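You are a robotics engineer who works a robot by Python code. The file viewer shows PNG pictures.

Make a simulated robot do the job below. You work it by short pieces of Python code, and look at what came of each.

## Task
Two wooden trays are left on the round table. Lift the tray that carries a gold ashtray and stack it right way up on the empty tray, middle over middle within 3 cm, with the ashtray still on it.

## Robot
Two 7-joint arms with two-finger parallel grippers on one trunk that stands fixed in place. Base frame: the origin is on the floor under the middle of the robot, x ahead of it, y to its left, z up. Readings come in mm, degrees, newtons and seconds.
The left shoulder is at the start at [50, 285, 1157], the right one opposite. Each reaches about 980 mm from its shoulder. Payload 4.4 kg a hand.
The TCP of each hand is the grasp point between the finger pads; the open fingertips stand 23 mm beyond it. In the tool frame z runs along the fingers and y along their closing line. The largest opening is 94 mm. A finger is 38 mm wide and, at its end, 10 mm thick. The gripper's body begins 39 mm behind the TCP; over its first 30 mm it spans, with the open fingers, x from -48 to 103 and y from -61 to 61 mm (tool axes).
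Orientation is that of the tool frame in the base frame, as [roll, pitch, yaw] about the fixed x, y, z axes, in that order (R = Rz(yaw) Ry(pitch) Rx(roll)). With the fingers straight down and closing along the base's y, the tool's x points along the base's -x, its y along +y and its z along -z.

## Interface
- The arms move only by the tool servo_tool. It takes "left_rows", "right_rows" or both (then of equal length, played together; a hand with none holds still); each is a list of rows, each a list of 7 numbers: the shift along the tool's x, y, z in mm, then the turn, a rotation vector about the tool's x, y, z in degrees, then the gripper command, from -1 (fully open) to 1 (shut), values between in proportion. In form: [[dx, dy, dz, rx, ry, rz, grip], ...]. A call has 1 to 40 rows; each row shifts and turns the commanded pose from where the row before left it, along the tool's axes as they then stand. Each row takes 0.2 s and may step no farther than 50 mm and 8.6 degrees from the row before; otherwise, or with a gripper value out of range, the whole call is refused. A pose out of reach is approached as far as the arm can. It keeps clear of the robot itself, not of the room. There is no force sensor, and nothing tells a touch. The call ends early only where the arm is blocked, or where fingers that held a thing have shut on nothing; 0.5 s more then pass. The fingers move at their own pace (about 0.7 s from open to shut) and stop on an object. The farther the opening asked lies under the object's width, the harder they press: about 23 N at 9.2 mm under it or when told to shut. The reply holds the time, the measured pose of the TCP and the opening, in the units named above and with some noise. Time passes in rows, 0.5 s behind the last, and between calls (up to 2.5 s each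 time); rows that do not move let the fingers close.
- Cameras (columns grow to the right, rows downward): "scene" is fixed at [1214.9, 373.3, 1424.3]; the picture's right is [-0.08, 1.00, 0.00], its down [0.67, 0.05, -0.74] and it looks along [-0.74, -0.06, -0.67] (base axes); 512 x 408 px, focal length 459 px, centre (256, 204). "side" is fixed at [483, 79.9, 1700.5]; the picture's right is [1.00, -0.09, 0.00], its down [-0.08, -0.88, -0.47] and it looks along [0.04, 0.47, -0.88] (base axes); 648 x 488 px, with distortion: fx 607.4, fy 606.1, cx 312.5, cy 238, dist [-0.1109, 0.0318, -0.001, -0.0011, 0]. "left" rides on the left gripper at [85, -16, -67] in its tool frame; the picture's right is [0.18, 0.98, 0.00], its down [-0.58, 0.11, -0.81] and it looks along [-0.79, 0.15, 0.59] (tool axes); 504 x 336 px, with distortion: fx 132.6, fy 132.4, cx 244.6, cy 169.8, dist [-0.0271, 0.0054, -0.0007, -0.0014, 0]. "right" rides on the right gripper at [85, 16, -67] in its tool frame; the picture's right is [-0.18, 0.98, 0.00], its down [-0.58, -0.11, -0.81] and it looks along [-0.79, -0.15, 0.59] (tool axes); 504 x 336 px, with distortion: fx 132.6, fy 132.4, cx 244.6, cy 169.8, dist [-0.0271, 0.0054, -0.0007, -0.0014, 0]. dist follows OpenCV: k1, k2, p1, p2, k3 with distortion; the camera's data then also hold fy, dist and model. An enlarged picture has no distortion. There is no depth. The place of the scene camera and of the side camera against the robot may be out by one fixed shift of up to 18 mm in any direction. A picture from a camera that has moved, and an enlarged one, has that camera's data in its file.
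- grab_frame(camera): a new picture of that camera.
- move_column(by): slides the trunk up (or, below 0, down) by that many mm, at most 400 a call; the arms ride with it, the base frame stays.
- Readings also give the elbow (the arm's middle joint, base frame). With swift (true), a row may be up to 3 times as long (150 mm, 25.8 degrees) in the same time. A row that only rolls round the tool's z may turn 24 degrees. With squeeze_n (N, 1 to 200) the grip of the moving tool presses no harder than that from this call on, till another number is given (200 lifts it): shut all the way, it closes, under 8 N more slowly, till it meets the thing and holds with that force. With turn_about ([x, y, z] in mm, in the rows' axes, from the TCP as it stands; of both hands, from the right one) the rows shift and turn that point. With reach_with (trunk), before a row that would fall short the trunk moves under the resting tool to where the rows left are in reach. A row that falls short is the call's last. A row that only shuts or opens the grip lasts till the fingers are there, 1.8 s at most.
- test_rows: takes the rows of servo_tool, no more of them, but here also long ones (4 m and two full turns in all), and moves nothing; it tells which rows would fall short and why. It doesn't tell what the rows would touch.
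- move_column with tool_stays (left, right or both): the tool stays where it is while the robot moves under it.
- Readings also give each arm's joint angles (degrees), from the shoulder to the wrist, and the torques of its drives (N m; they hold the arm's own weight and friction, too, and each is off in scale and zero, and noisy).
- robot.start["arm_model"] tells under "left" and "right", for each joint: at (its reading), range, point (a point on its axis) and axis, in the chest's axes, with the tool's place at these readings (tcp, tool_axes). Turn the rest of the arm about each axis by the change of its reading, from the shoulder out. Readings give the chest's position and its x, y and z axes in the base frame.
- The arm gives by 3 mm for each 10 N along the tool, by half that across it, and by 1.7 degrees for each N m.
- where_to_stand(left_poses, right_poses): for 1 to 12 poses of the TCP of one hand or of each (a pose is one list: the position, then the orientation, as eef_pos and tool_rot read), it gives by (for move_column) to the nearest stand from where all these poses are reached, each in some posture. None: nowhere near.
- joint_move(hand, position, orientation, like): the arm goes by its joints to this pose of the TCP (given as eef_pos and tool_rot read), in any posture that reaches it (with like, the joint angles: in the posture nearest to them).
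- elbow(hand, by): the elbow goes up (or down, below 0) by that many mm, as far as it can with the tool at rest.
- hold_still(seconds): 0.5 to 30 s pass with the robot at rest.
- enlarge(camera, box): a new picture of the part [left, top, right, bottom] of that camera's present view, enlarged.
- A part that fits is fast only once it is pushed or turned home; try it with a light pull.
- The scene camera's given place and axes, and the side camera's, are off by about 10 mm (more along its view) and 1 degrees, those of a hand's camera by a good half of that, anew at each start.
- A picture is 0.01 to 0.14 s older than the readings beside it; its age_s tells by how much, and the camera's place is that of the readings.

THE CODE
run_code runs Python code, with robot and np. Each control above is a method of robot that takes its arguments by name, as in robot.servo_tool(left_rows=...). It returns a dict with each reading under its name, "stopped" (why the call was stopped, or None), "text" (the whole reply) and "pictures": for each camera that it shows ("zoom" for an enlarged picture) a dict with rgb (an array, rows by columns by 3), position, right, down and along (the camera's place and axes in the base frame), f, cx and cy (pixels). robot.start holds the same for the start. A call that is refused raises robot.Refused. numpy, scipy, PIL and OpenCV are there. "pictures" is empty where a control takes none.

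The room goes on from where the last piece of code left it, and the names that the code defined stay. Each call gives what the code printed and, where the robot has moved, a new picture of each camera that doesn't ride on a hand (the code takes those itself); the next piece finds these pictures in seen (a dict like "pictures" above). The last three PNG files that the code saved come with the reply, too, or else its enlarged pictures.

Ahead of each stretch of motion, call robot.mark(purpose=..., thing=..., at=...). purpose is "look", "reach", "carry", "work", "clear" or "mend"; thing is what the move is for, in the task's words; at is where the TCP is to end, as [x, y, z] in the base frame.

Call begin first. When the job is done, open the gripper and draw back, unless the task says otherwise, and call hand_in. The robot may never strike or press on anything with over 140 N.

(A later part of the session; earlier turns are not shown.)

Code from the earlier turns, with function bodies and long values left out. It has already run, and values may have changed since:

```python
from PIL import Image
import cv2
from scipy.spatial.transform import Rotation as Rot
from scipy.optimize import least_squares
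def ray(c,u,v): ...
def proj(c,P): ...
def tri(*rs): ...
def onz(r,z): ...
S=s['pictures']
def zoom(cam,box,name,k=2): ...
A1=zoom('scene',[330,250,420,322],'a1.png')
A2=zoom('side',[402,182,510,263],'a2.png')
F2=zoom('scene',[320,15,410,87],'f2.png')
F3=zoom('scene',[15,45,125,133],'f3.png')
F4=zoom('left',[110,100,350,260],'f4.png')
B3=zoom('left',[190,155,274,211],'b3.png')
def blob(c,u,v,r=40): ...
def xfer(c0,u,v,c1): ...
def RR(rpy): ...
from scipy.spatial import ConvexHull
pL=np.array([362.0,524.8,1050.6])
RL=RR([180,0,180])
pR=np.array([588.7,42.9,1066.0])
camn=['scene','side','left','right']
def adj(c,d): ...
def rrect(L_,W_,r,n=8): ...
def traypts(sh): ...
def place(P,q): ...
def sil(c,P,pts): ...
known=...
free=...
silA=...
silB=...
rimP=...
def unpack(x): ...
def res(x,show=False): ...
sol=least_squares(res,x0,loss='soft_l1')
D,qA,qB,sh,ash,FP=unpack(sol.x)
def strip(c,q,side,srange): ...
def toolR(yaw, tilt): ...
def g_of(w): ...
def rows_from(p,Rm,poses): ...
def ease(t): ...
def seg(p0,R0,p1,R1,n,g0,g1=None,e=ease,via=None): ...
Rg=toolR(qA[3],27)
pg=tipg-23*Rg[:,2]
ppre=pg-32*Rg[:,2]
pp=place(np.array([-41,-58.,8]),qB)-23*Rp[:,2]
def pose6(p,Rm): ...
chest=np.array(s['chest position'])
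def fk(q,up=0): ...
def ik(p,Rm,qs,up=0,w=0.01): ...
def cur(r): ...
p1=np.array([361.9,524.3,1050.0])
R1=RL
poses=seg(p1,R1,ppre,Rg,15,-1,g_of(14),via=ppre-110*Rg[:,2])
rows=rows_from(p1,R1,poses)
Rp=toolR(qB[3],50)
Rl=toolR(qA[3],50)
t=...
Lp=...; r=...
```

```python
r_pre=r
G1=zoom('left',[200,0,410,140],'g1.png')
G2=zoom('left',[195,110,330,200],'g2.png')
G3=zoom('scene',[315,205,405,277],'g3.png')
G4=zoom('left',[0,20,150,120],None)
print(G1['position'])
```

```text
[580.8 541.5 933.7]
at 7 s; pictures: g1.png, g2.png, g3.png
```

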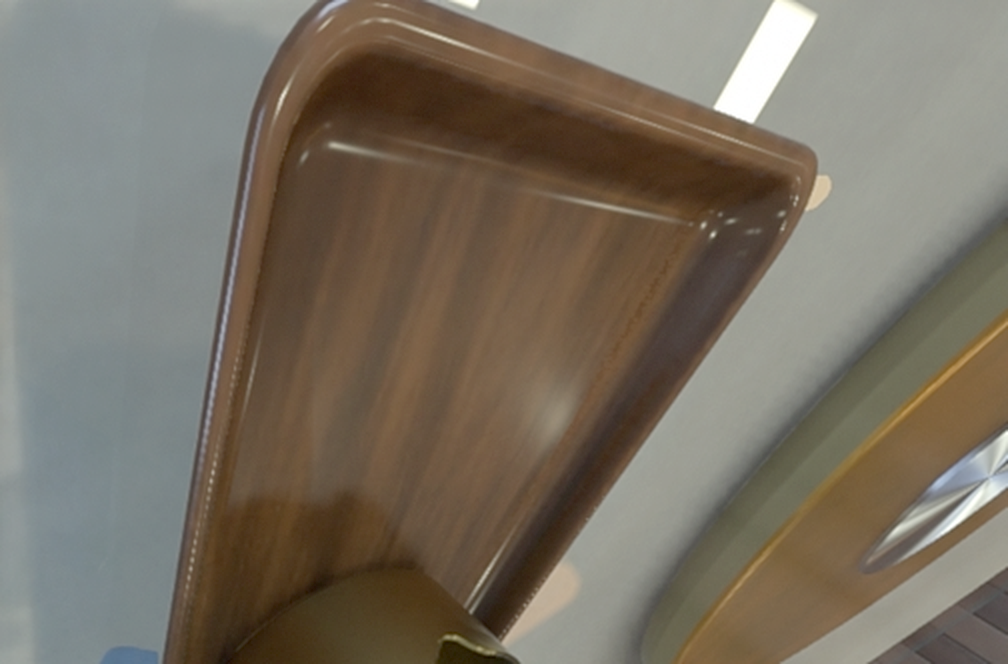

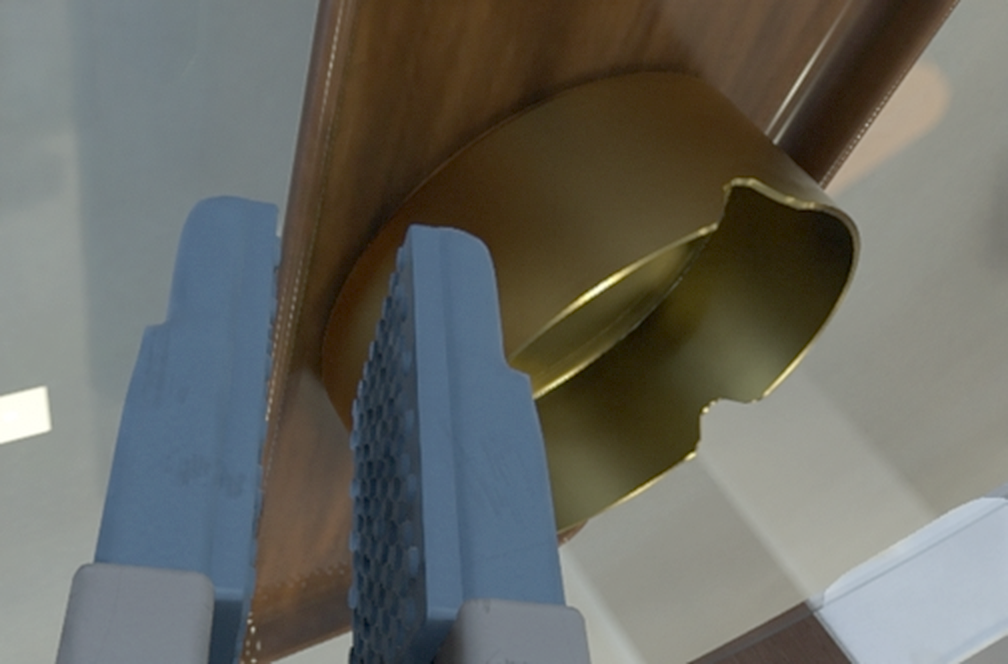

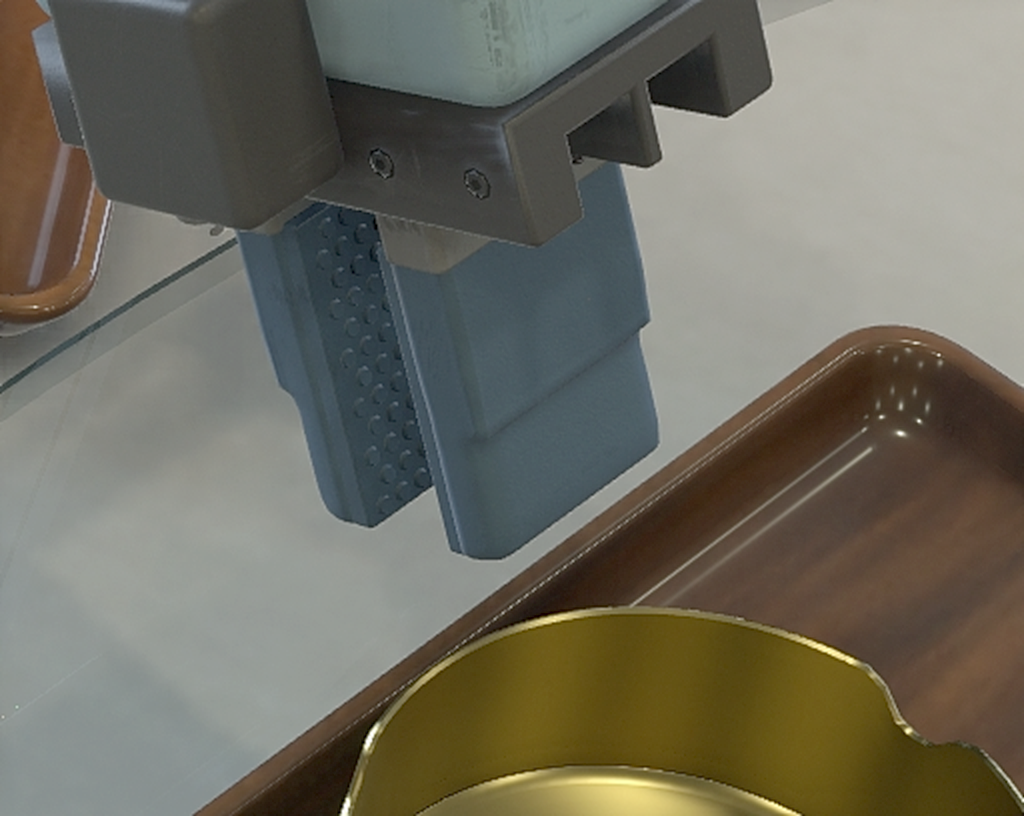

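```python
def camax(c): return np.c_[c['right'],c['down'],c['along']]
Ct0=RL.T@(F4['position']-pL);CR0=Rot.from_matrix(RL.T@camax(F4)).as_matrix()
def handcam(c,p,Rm,d):
    c=dict(c);M=Rm@Rot.from_rotvec(d[3:],degrees=True).as_matrix()@CR0
    c['position']=p+Rm@(Ct0+d[:3]);c['right'],c['down'],c['along']=M.T;return c
p2_0=np.array([671.6,514.6,879.3]);R2_0=RR([152.95,0.05,134.85])
def fp(sx,sy,w,fc): return np.array([sx*fc[0],sy*(w/2+fc[1]),fc[2]])
known2=[('left',F4,(313,127),'L0',1,-1),('left',F4,(759,195),'L0',1,1),('left',F4,(338,245),'L0',-1,-1),('left',F4,(696,290),'L0',-1,1),
('scene',F2,(193,661),'L0',-1,-1),('scene',F2,(759,689),'L0',-1,1),('scene',F2,(731,590),'L0',1,1),
('scene',F3,(277,651),'R0',-1,-1),('scene',F3,(361,546),'R0',1,-1),('scene',F3,(812,682),'R0',-1,1),
('left2',G2,(277,205),'L2',1,-1),('left2',G2,(411,225),'L2',1,1),('scene',G3,(372,528),'L2',-1,-1),('scene',G3,(452,550),'L2',-1,1)]
silA2=silA+[('left2',G1,[(316,3),(265,78),(243,150),(215,300),(188,500),(168,630),(430,3),(600,66),(800,145),(817,175),(795,230),(700,364),(600,505)]),('left2',G2,[(319,4),(289,190),(957,3),(830,182),(300,650),(345,635)])]
silA2[4]=('left',B3,[(82,393),(320,514),(400,492),(700,396),(870,341),(885,320),(800,228),(680,128),(120,361)])
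rimP2=rimP[:2]+[('left2',G2,[(857,243),(835,310),(790,372),(660,475),(610,505),(600,288),(680,241)])]
free2=[list(a) for a in free];free2[3].append(('left2',G2,(716,402)))
def unpack2(x):
    return (*unpack(x[:56]),x[56:62],x[62:65],x[65:68],x[68:71])
def res2(x,show=False):
    D,qA,qB,sh,ash,FP,h2,h0,hr,fc=unpack2(x);r=[]
    H={'L0':(pL+h0,RL,93.9),'R0':(pR+hr,RL,94),'L2':(p2_0+h2[:3],Rot.from_rotvec(h2[3:],degrees=True).as_matrix()@R2_0,14.4)}
    def cam(n,c):
        if n=='left':return handcam(c,*H['L0'][:2],D['left'])
        if n=='left2':return handcam(c,*H['L2'][:2],D['left'])
        return adj(c,D[n])
    r+=list(h2[:3]/0.6)+list(h2[3:]/0.15)+list(h0/0.8)+list(hr/1.)+list((fc-[18.3,0.4,22.5])/[0.5,0.3,0.3])
    for n in camn:
        sg=(12,1.0) if n in('scene','side') else (5,0.5)
        r+=list(D[n][:3]/sg[0])+list(D[n][3:]/sg[1])
    kn=[(n,c,uv,H[h][0]+H[h][1]@fp(sx,sy,H[h][2],fc),0.4) for n,c,uv,h,sx,sy in known2]+[(n,c,uv,P+h0,1.) for n,c,uv,P in known[-2:]]
    for n,c,uv,P,sg in kn:
        c=cam(n,c);e=(proj(c,P)[0]-uv)/c['f']*((P-c['position'])@c['along']);r+=list(e/sg)
        if show:print('k',n,e)
    for P,obs in zip(FP,free2):
        for n,c,uv in obs:
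            c=cam(n,c);e=(proj(c,P)[0]-uv)/c['f']*((P-c['position'])@c['along']);r+=list(e/0.6)
            if show:print('f',n,e)
    T=traypts(sh)
    for q,sl in((qA,silA2),(qB,silB)):
        P=place(T,q)
        for n,c,pts in sl:
            c=cam(n,c);dep=np.array([(onz(ray(c,*p),q[2])-c['position'])@c['along'] for p in pts]);e=sil(c,P,pts)/c['f']*dep;r+=list(e/0.35)
            if show:print('s',n,e)
    for n,c,pts in rimP2:
        c=cam(n,c);e=np.array([np.linalg.norm(onz(ray(c,*p),ash[2])[:2]-ash[:2])-ash[3] for p in pts]);r+=list(e/(0.4 if n in('scene','side') else 0.8))
        if show:print('a',n,e)
    if show:return H
    return np.array(r)
x0=np.r_[sol.x,np.zeros(12),18.3,0.4,22.5];x0[12:18]=np.r_[RL.T@x0[12:15],RL.T@x0[15:18]]
sol2=least_squares(res2,x0,loss='soft_l1',max_nfev=40)
H=res2(sol2.x,True)
D,qA,qB,sh,ash,FP,h2,h0,hr,fc=unpack2(sol2.x)
print(D,qA,qB,sh,ash,FP,h2,h0,hr,fc,sep='\n')
def intray(P,q): return (np.array(P)-q[:3])@RR([0,0,q[3]])
p2,R2,_=H['L2'];print('tip in tray',intray(p2+23*R2[:,2],qA),'cam',Ct0+D['left'][:3])
```

```text
k left [0.13 0.08]
k left [-0.36 -0.14]
k left [0.25 0.45]
k left [-0.25 -0.28]
k scene [-0.13  0.02]
k scene [-0.26 -0.13]
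k scene [0.08 0.08]
k scene [-0.29  0.22]
k scene [ 0.07 -0.3 ]
k scene [ 0.12 -0.02]
k left2 [0.09 0.  ]
k left2 [0.15 0.04]
k scene [ 0.08 -0.22]
k scene [ 0.22 -0.03]
k side [ 0.07 -0.04]
k side [-0.13  0.12]
f scene [-0.13 -0.01]
f side [-0.08  0.33]
f left [0.44 0.25]
f side [0.06 0.16]
f left [0.13 0.07]
f scene [ 0.07 -0.03]
f side [0.02 0.07]
f scene [0.69 0.36]
f side [-0.18 -0.43]
f left [-0.34 -0.14]
f right [0.14 0.03]
f left2 [-1.66  0.4 ]
f scene [ 0.28 -0.12]
f side [0.08 0.31]
s scene [ 0.05  0.26  0.18  0.02 -0.18 -0.47  0.2  -0.17  0.18  0.16]
s scene [-0.14 -0.14  0.13  0.02  0.   -0.05  0.09 -0.01  0.04]
s side [ 0.01 -0.15  0.42  0.11  0.02  0.14 -0.28 -0.38 -0.28  0.07]
s side [ 0.09  0.02  0.12  0.01 -0.13  0.11  0.05 -0.18 -0.15  0.02]
s left [-0.11 -0.02 -0.5  -0.12  0.05 -0.54 -0.03 -0.17 -1.14]
s right [ 0.1  -0.16 -0.    0.11  0.09 -0.1   0.77 -0.09]
s left2 [ 0.28 -0.07  0.03  0.63 -0.03 -0.15 -0.09  0.01 -0.64  0.07  0.16 -0.13
  0.  ]
s left2 [-0.03  0.05 -0.22 -0.12 -0.49  0.31]
s scene [-0.1   0.44  0.15 -0.78 -0.1   0.11 -0.28  0.7   0.44 -0.02  0.06 -0.11]
s side [ 0.07 -0.03 -0.12 -0.27 -0.12  0.1  -0.17 -0.19  0.42]
s side [ 0.08 -0.    0.1   0.02 -0.13 -0.08  0.1   0.19  0.06]
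s left [-0.24 -0.17  0.88  0.19  0.12  0.85  0.4  -0.61  0.09  0.75]
a scene [-0.2   0.25 -0.11  0.39 -0.14  0.63 -0.06 -0.   -0.06  0.14  0.26 -0.  ]
a side [ 0.09 -0.15 -0.27 -0.08 -0.11 -0.01  0.25 -0.15 -0.03 -0.1   0.16]
a left2 [-0.24  0.19  2.13 -0.56 -0.59 -0.57 -0.31]
{'scene': array([ 4.6 , 13.45, 17.78,  0.58, -0.43,  0.5 ]), 'side': array([-2.75,  7.85, 11.93, -0.39, -0.35,  0.48]), 'left': array([10.18,  6.2 ,  0.44, -0.17,  0.45, -0.45]), 'right': array([-0.  ,  3.28,  1.21, -0.13,  0.96, -0.03])}
[757.89 543.49 840.07 -45.  ]
[426.05 430.39 777.82 -10.01]
[274.72 132.95  15.11  13.25   6.74]
[757.6  543.47 865.98  49.47]
[[361.75 618.35 762.24]
 [486.93 864.47 823.05]
 [757.92 543.73 829.75]
 [806.05 555.97 858.83]
 [723.38 578.39 859.98]]
[ 0.03 -0.11  0.34  0.01 -0.11 -0.01]
[-0.04 -0.15 -0.32]
[-0.02  0.33 -0.62]
[18.35  0.9  22.52]
tip in tray [-40.42 -71.01  19.1 ] cam [ 92.98 -12.1  -67.16]
at 7 s; pictures: none, as the robot has not moved
```

```python
G5=zoom('left',[40,0,220,200],'g5.png')
c2=handcam(G2,p2,R2,D['left'])
for z in (-10,-11,-12,-13,-14):
    print(z,[round(float(np.linalg.norm(onz(ray(c2,*p),qA[2]+z)[:2]-ash[:2])),1) for p in [(680,71),(600,78),(500,124),(400,208),(325,350)]],
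      [round(float(np.linalg.norm(onz(ray(adj(A1,D['scene']),*p),qA[2]+z)[:2]-ash[:2])),1) for p in [(150,560),(250,712),(380,795),(780,740)]],
      [round(float(np.linalg.norm(onz(ray(adj(A2,D['side']),*p),qA[2]+z)[:2]-ash[:2])),1) for p in [(233,540),(300,725),(450,855),(620,890)]])
cl=handcam(Lp,p2,R2,D['left']);cs=adj(G3,D['scene'])
ed=[(110,0),(150,80),(200,175),(250,268),(300,338),(350,393)]
for z in (820,822,824,826):
    P=np.array([onz(ray(cl,u/2-.25,v/2-.25),z-2)[:2] for u,v in ed]+[onz(ray(adj(S['side'],D['side']),u,v),z-2)[:2] for u,v in [(242,60),(640,380)]])
    f=least_squares(lambda a:np.linalg.norm(P-a[:2],axis=1)-a[2],[1050,900,620]);a=f.x
    print(z,a,f.fun,[round(float(np.linalg.norm(onz(ray(cs,*p),z)[:2]-a[:2])-a[2]),1) for p in [(2,385),(120,307),(234,238)]])
```

```text
-10 [49.6, 49.2, 49.0, 48.7, 48.7] [49.6, 49.9, 50.2, 48.9] [49.7, 48.5, 49.5, 48.8]
-11 [49.2, 48.3, 47.7, 47.5, 48.2] [49.3, 49.3, 49.4, 48.6] [49.5, 48.0, 48.9, 48.4]
-12 [48.8, 47.4, 46.5, 46.2, 47.7] [49.0, 48.7, 48.7, 48.4] [49.4, 47.6, 48.4, 47.9]
-13 [48.4, 46.5, 45.3, 45.0, 47.3] [48.7, 48.1, 48.0, 48.2] [49.3, 47.2, 47.8, 47.4]
-14 [48.1, 45.6, 44.1, 43.8, 46.9] [48.4, 47.4, 47.3, 48.0] [49.2, 46.7, 47.3, 46.9]
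820 [1106.39  943.49  684.96] [-0.5  -0.04  0.02  0.87 -0.1  -0.27  0.01  0.02] [0.4, 0.5, 0.6]
822 [1109.06  945.24  687.48] [-0.29  0.15  0.17  0.92 -0.22 -0.84 -0.07  0.18] [-0.2, -0.1, -0.0]
824 [1111.78  947.01  690.08] [-0.09  0.33  0.32  0.97 -0.33 -1.38 -0.15  0.33] [-0.8, -0.7, -0.7]
826 [1114.57  948.83  692.75] [ 0.11  0.51  0.47  1.02 -0.43 -1.91 -0.23  0.46] [-1.4, -1.4, -1.4]
at 7 s; pictures: g5.png
```

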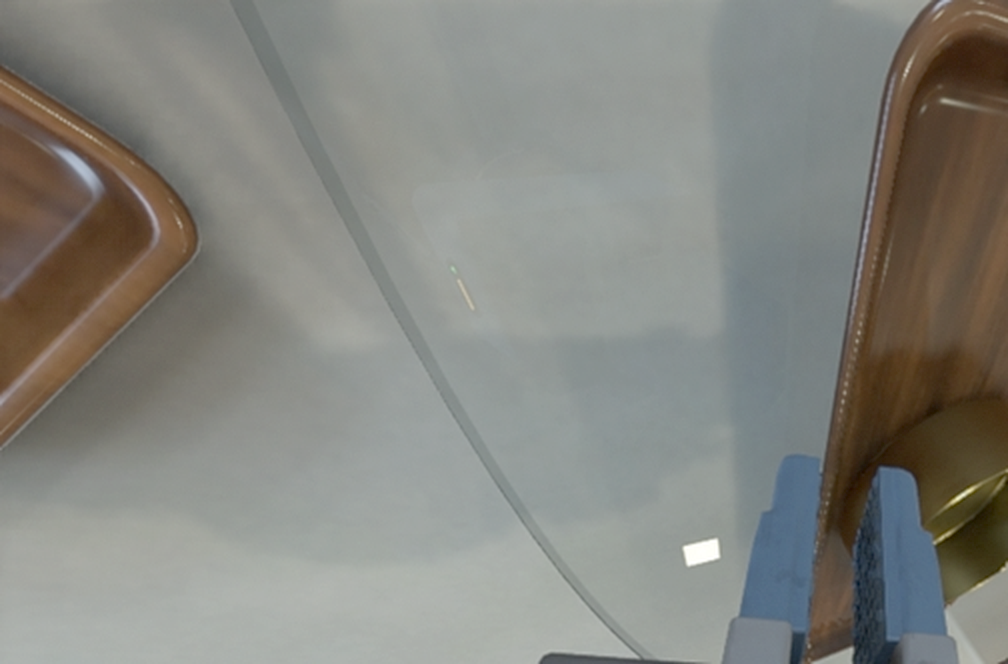

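```python
Rg=toolR(qA[3],31)
tipg=place(np.array([-42,-58.4,-10.1]),qA);pg=tipg-23*Rg[:,2]
poses=seg(p2,R2,pg,Rg,7,g_of(10),via=pg-20*toolR(qA[3],32)[:,2])
robot.mark(purpose='reach',thing='tray that carries the gold ashtray',at=[float(a) for a in pg])
r=robot.servo_tool(left_rows=rows_from(p2,R2,poses))
def rep(r):
    print(r['stopped'],r['t'],r['left_eef_pos'],r['left_tool_rot'],r['left_grip_width'],r['left_joint angles'],r['left_joint torques'])
    print('fk',fk(np.array(r['left_joint angles']),219.3)[0])
rep(r);print(pg)
r_g=r
H1=zoom('left',[190,0,460,180],'h1.png')
H2=zoom('left',[195,110,330,200],'h2.png')
H3=zoom('scene',[315,215,405,287],'h3.png')
```

```text
None 8.8 [680.1, 525.5, 852.4] [149.2, -0.1, 134.9] 10.5 [31.7, 38.1, -40.9, 65.3, 20.3, -62.2, -22.0] [24.65, 16.35, 3.67, 6.49, -0.8, 0.12, -0.05]
fk [680.2  524.96 852.47]
[678.52 523.51 849.68]
at 9 s; pictures: scene, side, h1.png, h2.png, h3.png
```

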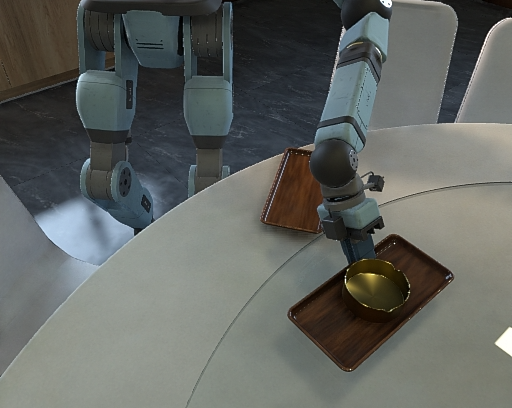

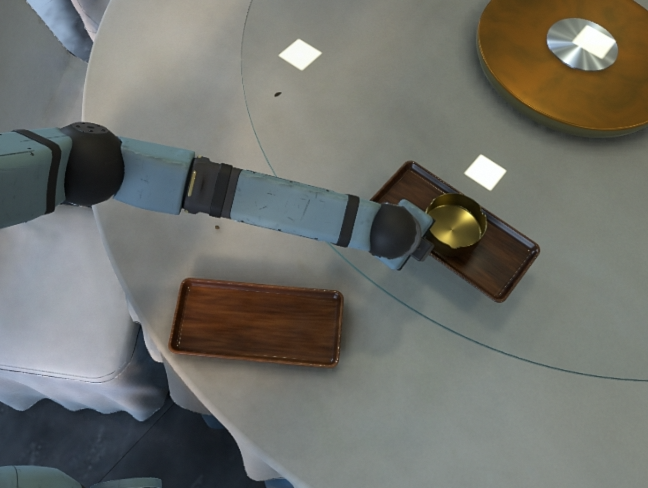

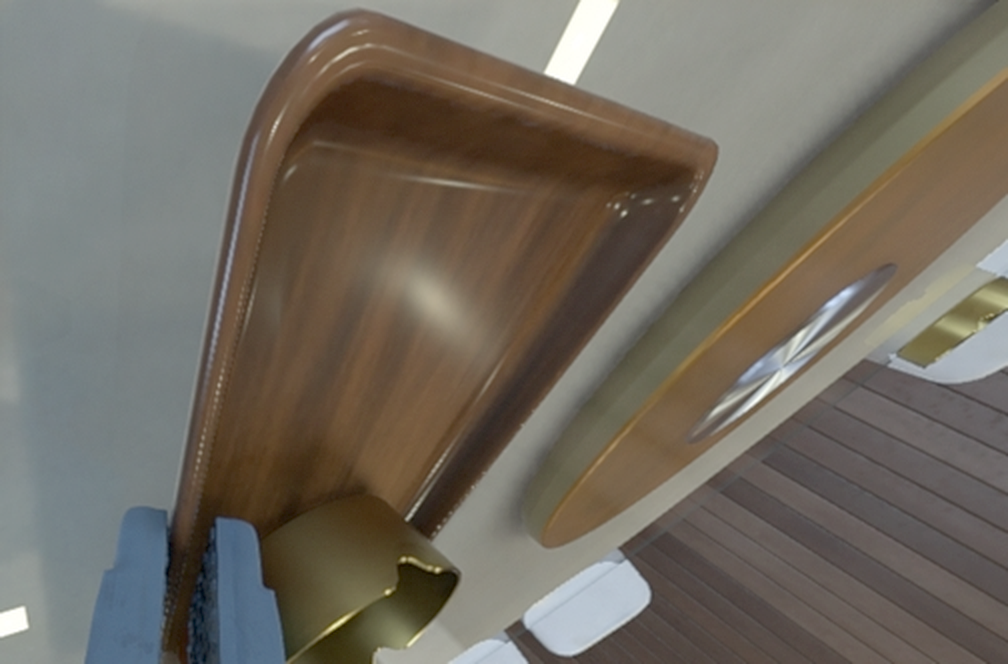

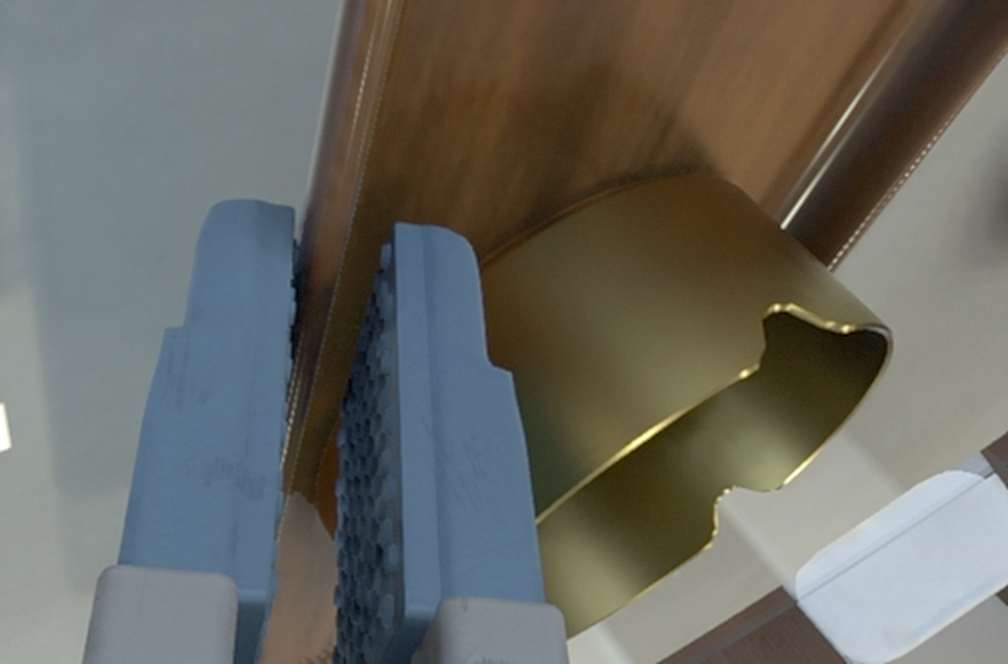

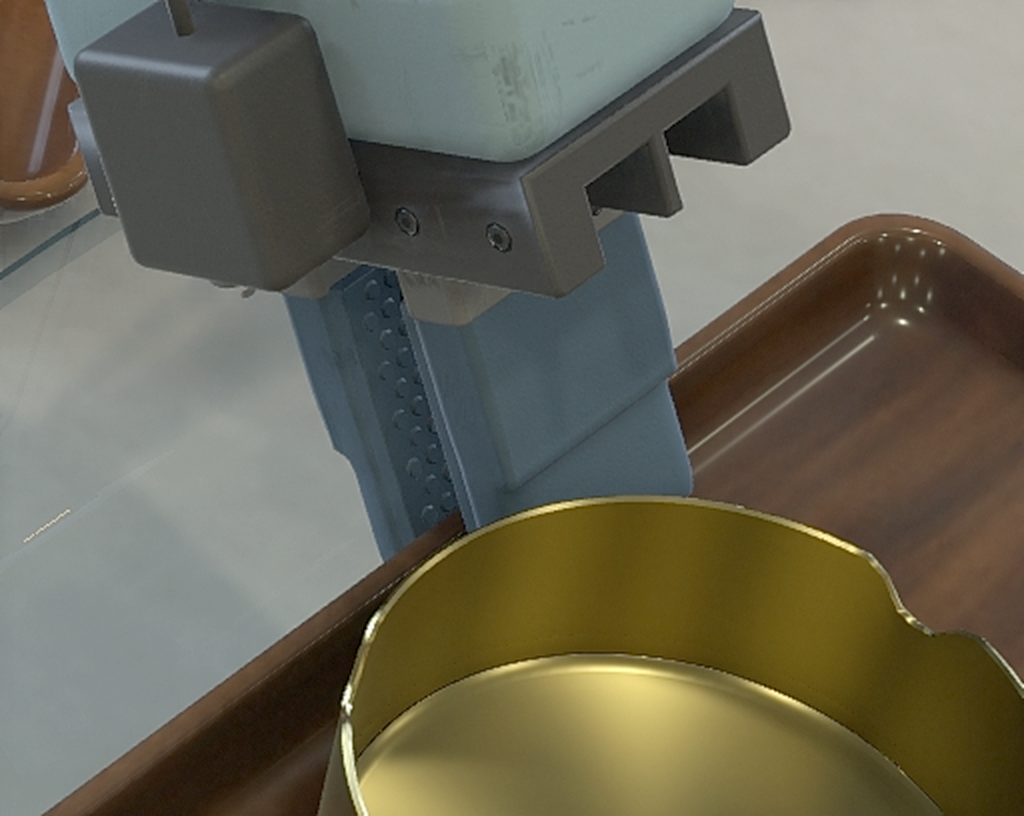

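```python
T=traypts(sh)
def fit_hand(obs,q,p,Rm):
    def f(x):
        pp_=p+x[:3];R_=Rot.from_rotvec(x[3:],degrees=True).as_matrix()@Rm;r=list(x[:3]/1.5)+list(x[3:]/0.15);P=place(T,q)
        for c,pts in obs:
            c=handcam(c,pp_,R_,D['left']);dep=np.array([(onz(ray(c,*a),q[2])-c['position'])@c['along'] for a in pts]);r+=list(sil(c,P,pts)/c['f']*dep/0.3)
        return np.array(r)
    o=least_squares(f,np.zeros(6),loss='soft_l1');print(o.fun*0.3)
    return p+o.x[:3],Rot.from_rotvec(o.x[3:],degrees=True).as_matrix()@Rm
p3,R3=fit_hand([(H1,[(355,9),(300,45),(262,98),(238,165),(208,330),(180,485),(450,44),(600,96),(705,135),(717,155),(700,200),(600,329),(480,483)]),(H2,[(341,3),(309,185),(1004,50),(835,270)])],qA,*cur(r))
print(p3,intray(p3+23*R3[:,2],qA))
# has the tray moved?
a=xfer(G3,888,324,H3);print(a)
```

```text
[-0.27 -0.4  -0.01 -0.03 -0.03  0.11  0.51  0.23 -0.18 -0.28 -0.3  -0.36
 -0.57 -0.01  0.13 -0.33  0.37  0.08  0.45  0.23  0.21 -0.65 -0.15]
[678.73 523.49 852.34] [-41.85 -58.34  -7.49]
[887.75 210.57]
at 9 s; pictures: none, as the robot has not moved
```

```python
d=RR([0,0,qA[3]])@np.array([0,-0.7,-2.8])
r=robot.servo_tool(left_rows=rows_from(p3,R3,[(p3+d,R3,g_of(10))]));rep(r)
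def edgepts(c,P,n=60,rad=14,mask=None):
    uv=proj(c,P);hu=uv[ConvexHull(uv).vertices];g=cv2.GaussianBlur(c['rgb'].astype(np.float32),(0,0),1.2)
    gi=g[...,1]-0.6*g[...,0]+0.3*g[...,2];h,w=gi.shape;out=[];cen=hu.mean(0)
    for a,b in zip(hu,np.roll(hu,-1,0)):
        l=np.linalg.norm(b-a);t=(b-a)/l;nn=np.array([t[1],-t[0]]);nn*=np.sign(nn@(a-cen))
        for s_ in (np.arange(12,l,25) if l>25 else [l/2] if l>12 else []):
            m=a+t*s_;ks=np.arange(-rad,rad,.5);xy=m+ks[:,None]*nn
            if xy.min()<2 or xy[:,0].max()>w-3 or xy[:,1].max()>h-3: continue
            if mask is not None and mask(m): continue
            pr=cv2.remap(gi,xy[None,:,0].astype(np.float32),xy[None,:,1].astype(np.float32),cv2.INTER_LINEAR)[0]
            dd=np.gradient(pr);k=dd.argmax()
            if dd[k]>2.5 and 1<k<len(ks)-2: out.append(xy[k])
    return np.array(out)
H1=zoom('left',[190,0,460,180],None)
H2=zoom('left',[195,110,330,200],'h2.png')
H3=zoom('scene',[315,215,405,287],'h3.png')
pts=edgepts(handcam(H1,p3+d,R3,D['left']),place(T,qA),rad=20,mask=lambda m:m[1]>490)
p4,R4=fit_hand([(H1,pts)],qA,*cur(r));print(p4,intray(p4+23*R4[:,2],qA))
def showpts(c,pts,name):
    im=(255*(c['rgb']/255.)**0.65).astype(np.uint8).copy()
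    for a in pts: cv2.circle(im,(int(round(a[0])),int(round(a[1]))),2,(255,0,0),-1)
    Image.fromarray(im).save(name)
showpts(H1,pts,'h1.png')
```

```text
None 9.2 [678.2, 523.5, 850.0] [149.1, 0.0, 134.9] 10.1 [31.6, 38.0, -40.9, 65.1, 20.2, -61.9, -21.9] [23.04, 15.91, 3.39, 5.6, -0.83, 0.12, -0.04]
fk [679.84 524.85 850.37]
[-0.15 -0.15  0.1  -0.02 -0.1   0.25  0.2   0.11  0.21  0.21  0.21  0.21
 -1.63 -1.63 -1.63 -1.64 -1.57 -1.58 -1.58  0.11  0.19 -0.    0.15  0.48
  0.78  0.91 -0.61  0.91 -0.04 -0.12 -0.07 -0.09 -0.11 -0.07  0.13 -0.04
  0.02 -0.   -0.02 -0.05  0.02 -0.    0.02 -0.01  0.01  0.05 -0.01 -0.05
 -0.06  0.06 -0.09  0.03  0.02  0.01  0.15  0.14 -0.37 -0.06  0.1  -0.1 ]
[677.43 522.75 850.51] [-42.22 -59.73  -9.28]
at 9 s; pictures: scene, side, h2.png, h3.png, h1.png
```

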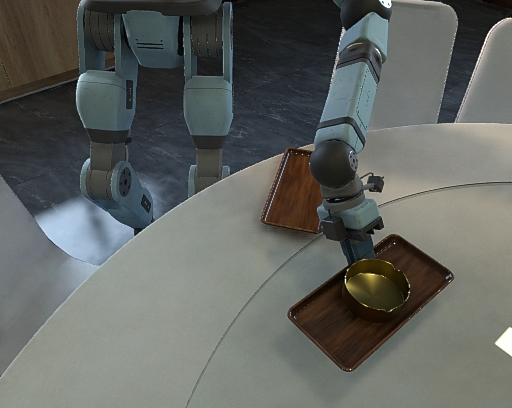

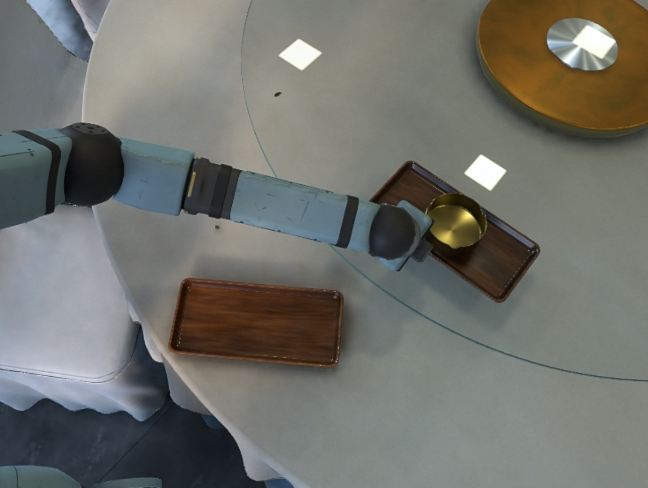

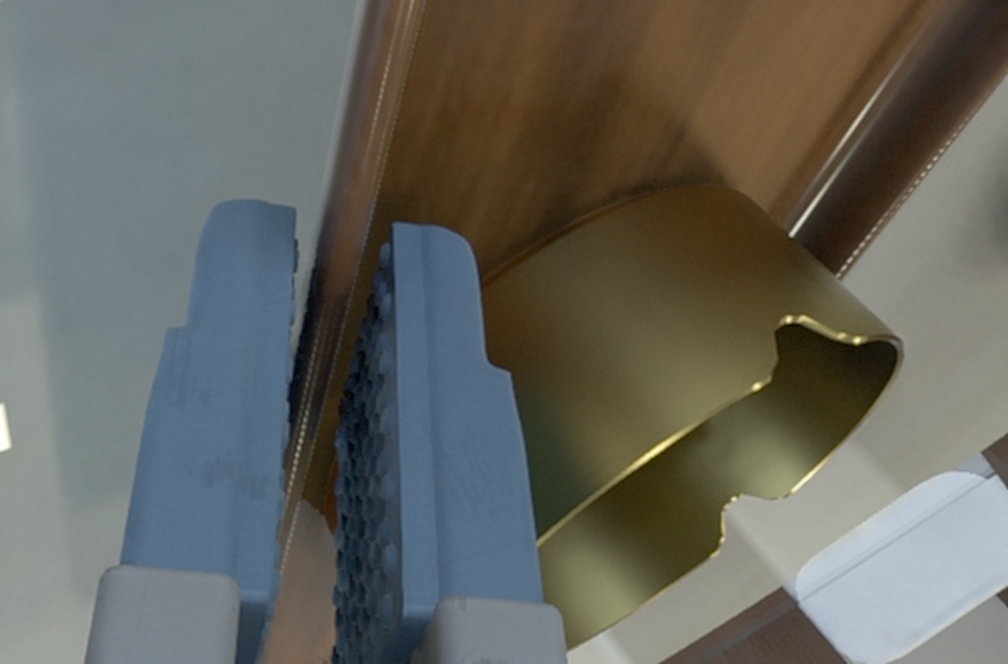

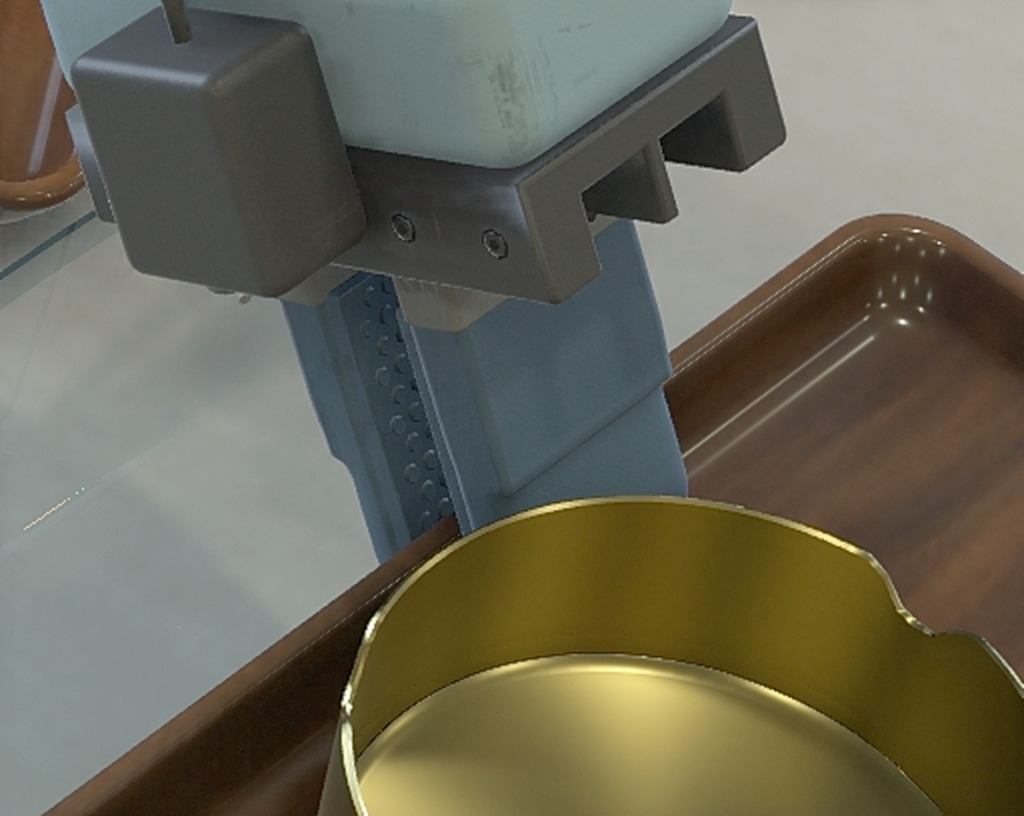

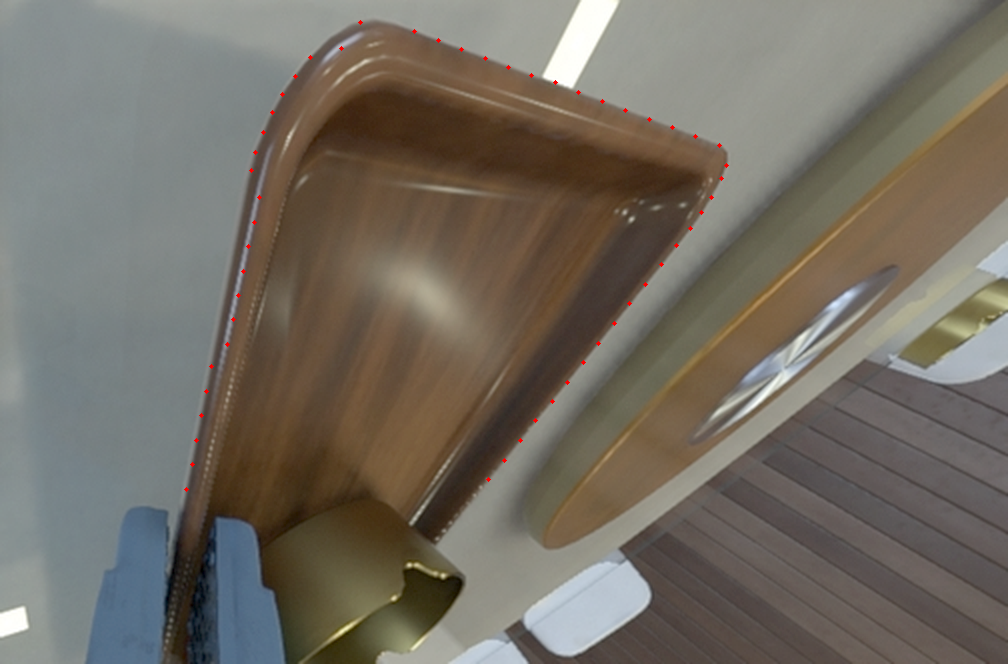

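```python
r=robot.servo_tool(left_rows=[[0,0.3,0.7,0,0,0,1],[0,0,0,0,0,0,1],[0,0,0,0,0,0,1]]);rep(r)
r_c=r
H1=zoom('left',[190,0,460,180],'h1.png')
H2=zoom('left',[195,110,330,200],'h2.png')
H3=zoom('scene',[315,215,405,287],'h3.png')
```

```text
None 10.4 [678.4, 523.1, 849.6] [149.1, 0.0, 134.9] 4.2 [31.6, 37.9, -41.0, 65.0, 20.1, -61.8, -21.9] [23.97, 16.24, 3.48, 6.03, -0.78, 0.35, -0.01]
fk [679.85 523.92 849.23]
at 10 s; pictures: scene, side, h1.png, h2.png, h3.png
```

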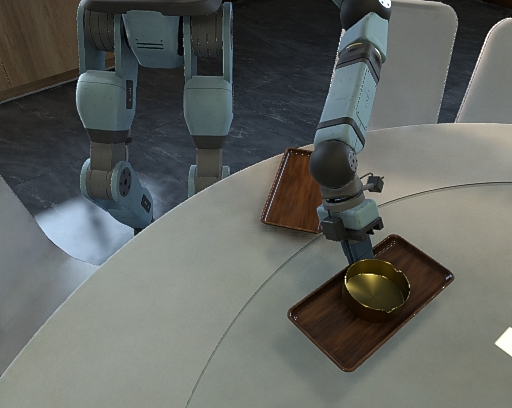

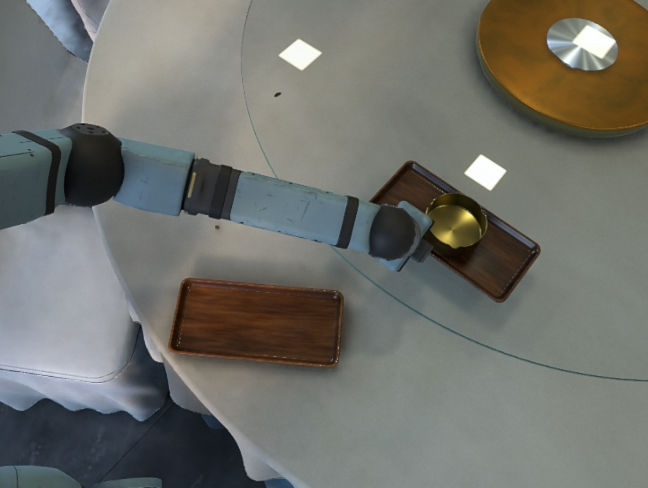

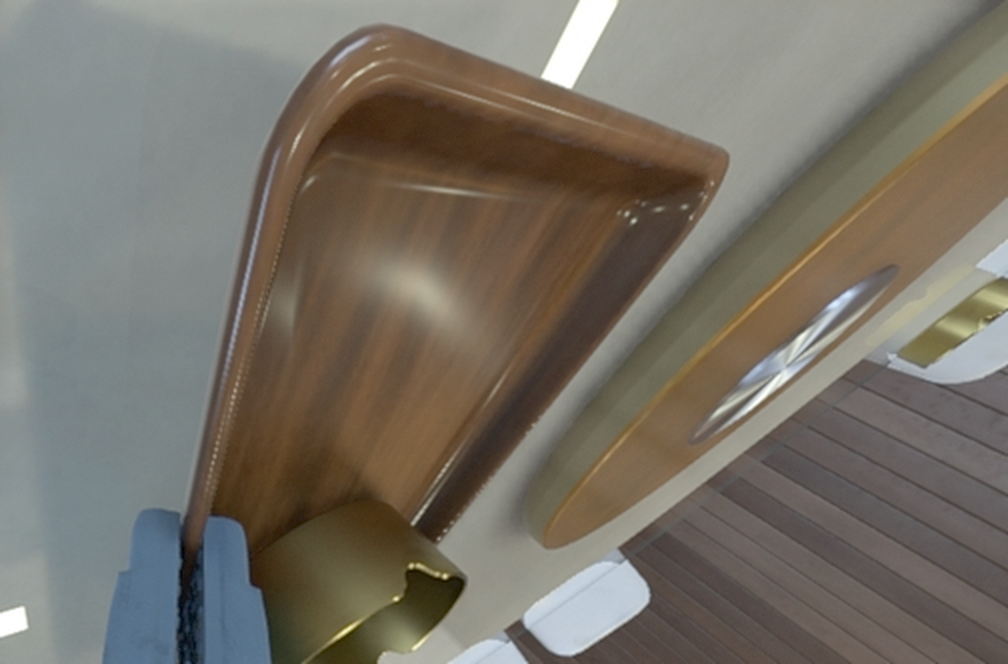

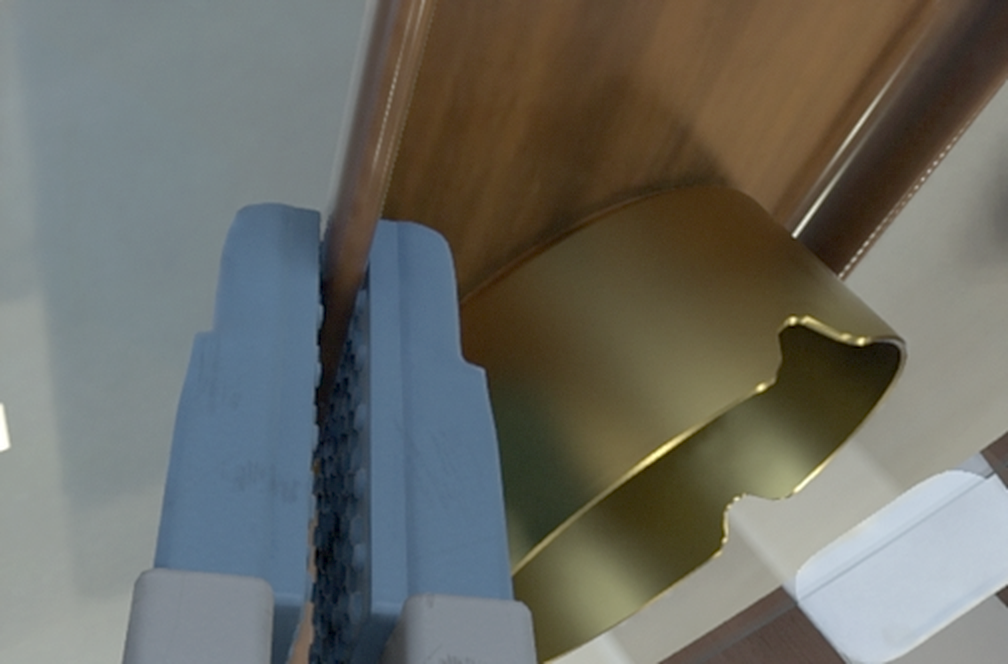

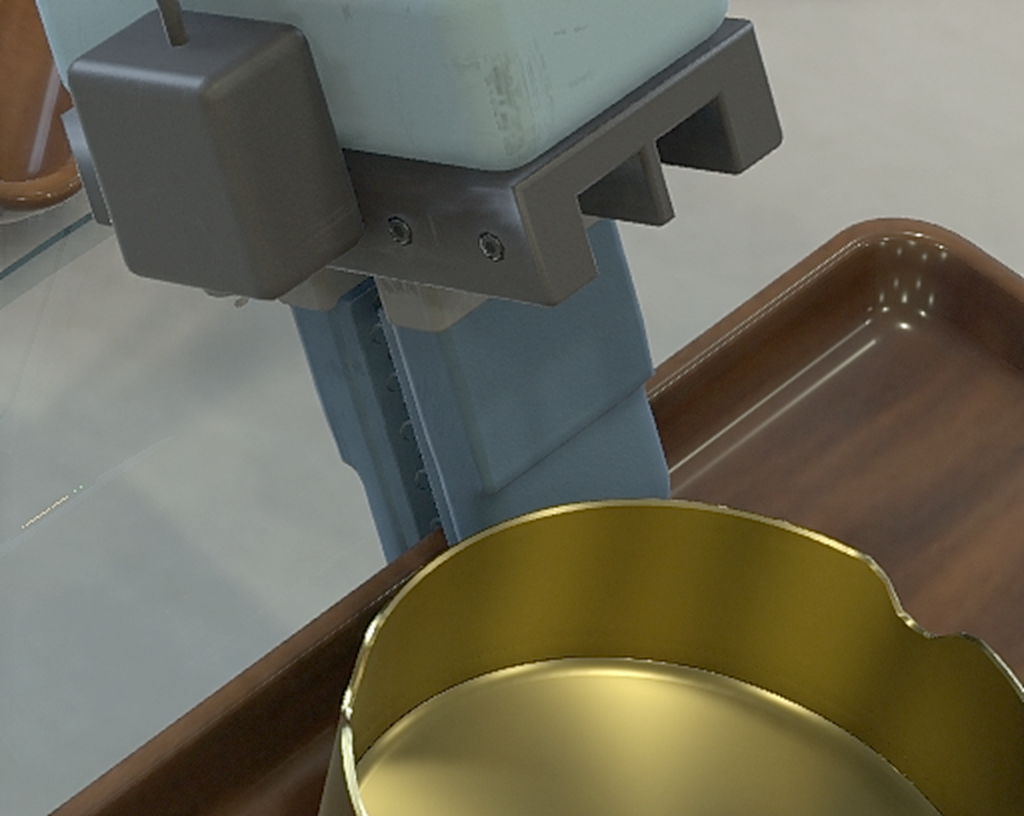

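```python
p5=np.array([678.4,523.2,849.6]);R5=toolR(-45.1,30.9)
tip5=p5+23*R5[:,2]
R6=toolR(-45.1,35);p6=tip5+[0,0,20]-23*R6[:,2]
robot.mark(purpose='carry',thing='tray that carries the gold ashtray',at=[float(a) for a in pp])
r=robot.servo_tool(left_rows=rows_from(p5,R5,seg(p5,R5,p6,R6,6,1)));rep(r);print(p6)
r_l=r
H1=zoom('left',[190,0,460,180],'h1.png')
H3=zoom('scene',[275,215,475,375],'h3.png')
H4=zoom('side',[350,145,570,311],'h4.png')
```

```text
None 12.0 [678.5, 521.9, 866.6] [145.3, -0.3, 135.0] 4.5 [30.8, 39.3, -41.1, 69.1, 16.3, -63.2, -18.9] [26.03, 18.39, 5.0, 7.19, -1.2, 0.47, -0.05]
fk [678.17 522.91 867.95]
[677.42 522.23 868.71]
at 12 s; pictures: scene, side, h1.png, h3.png, h4.png
```

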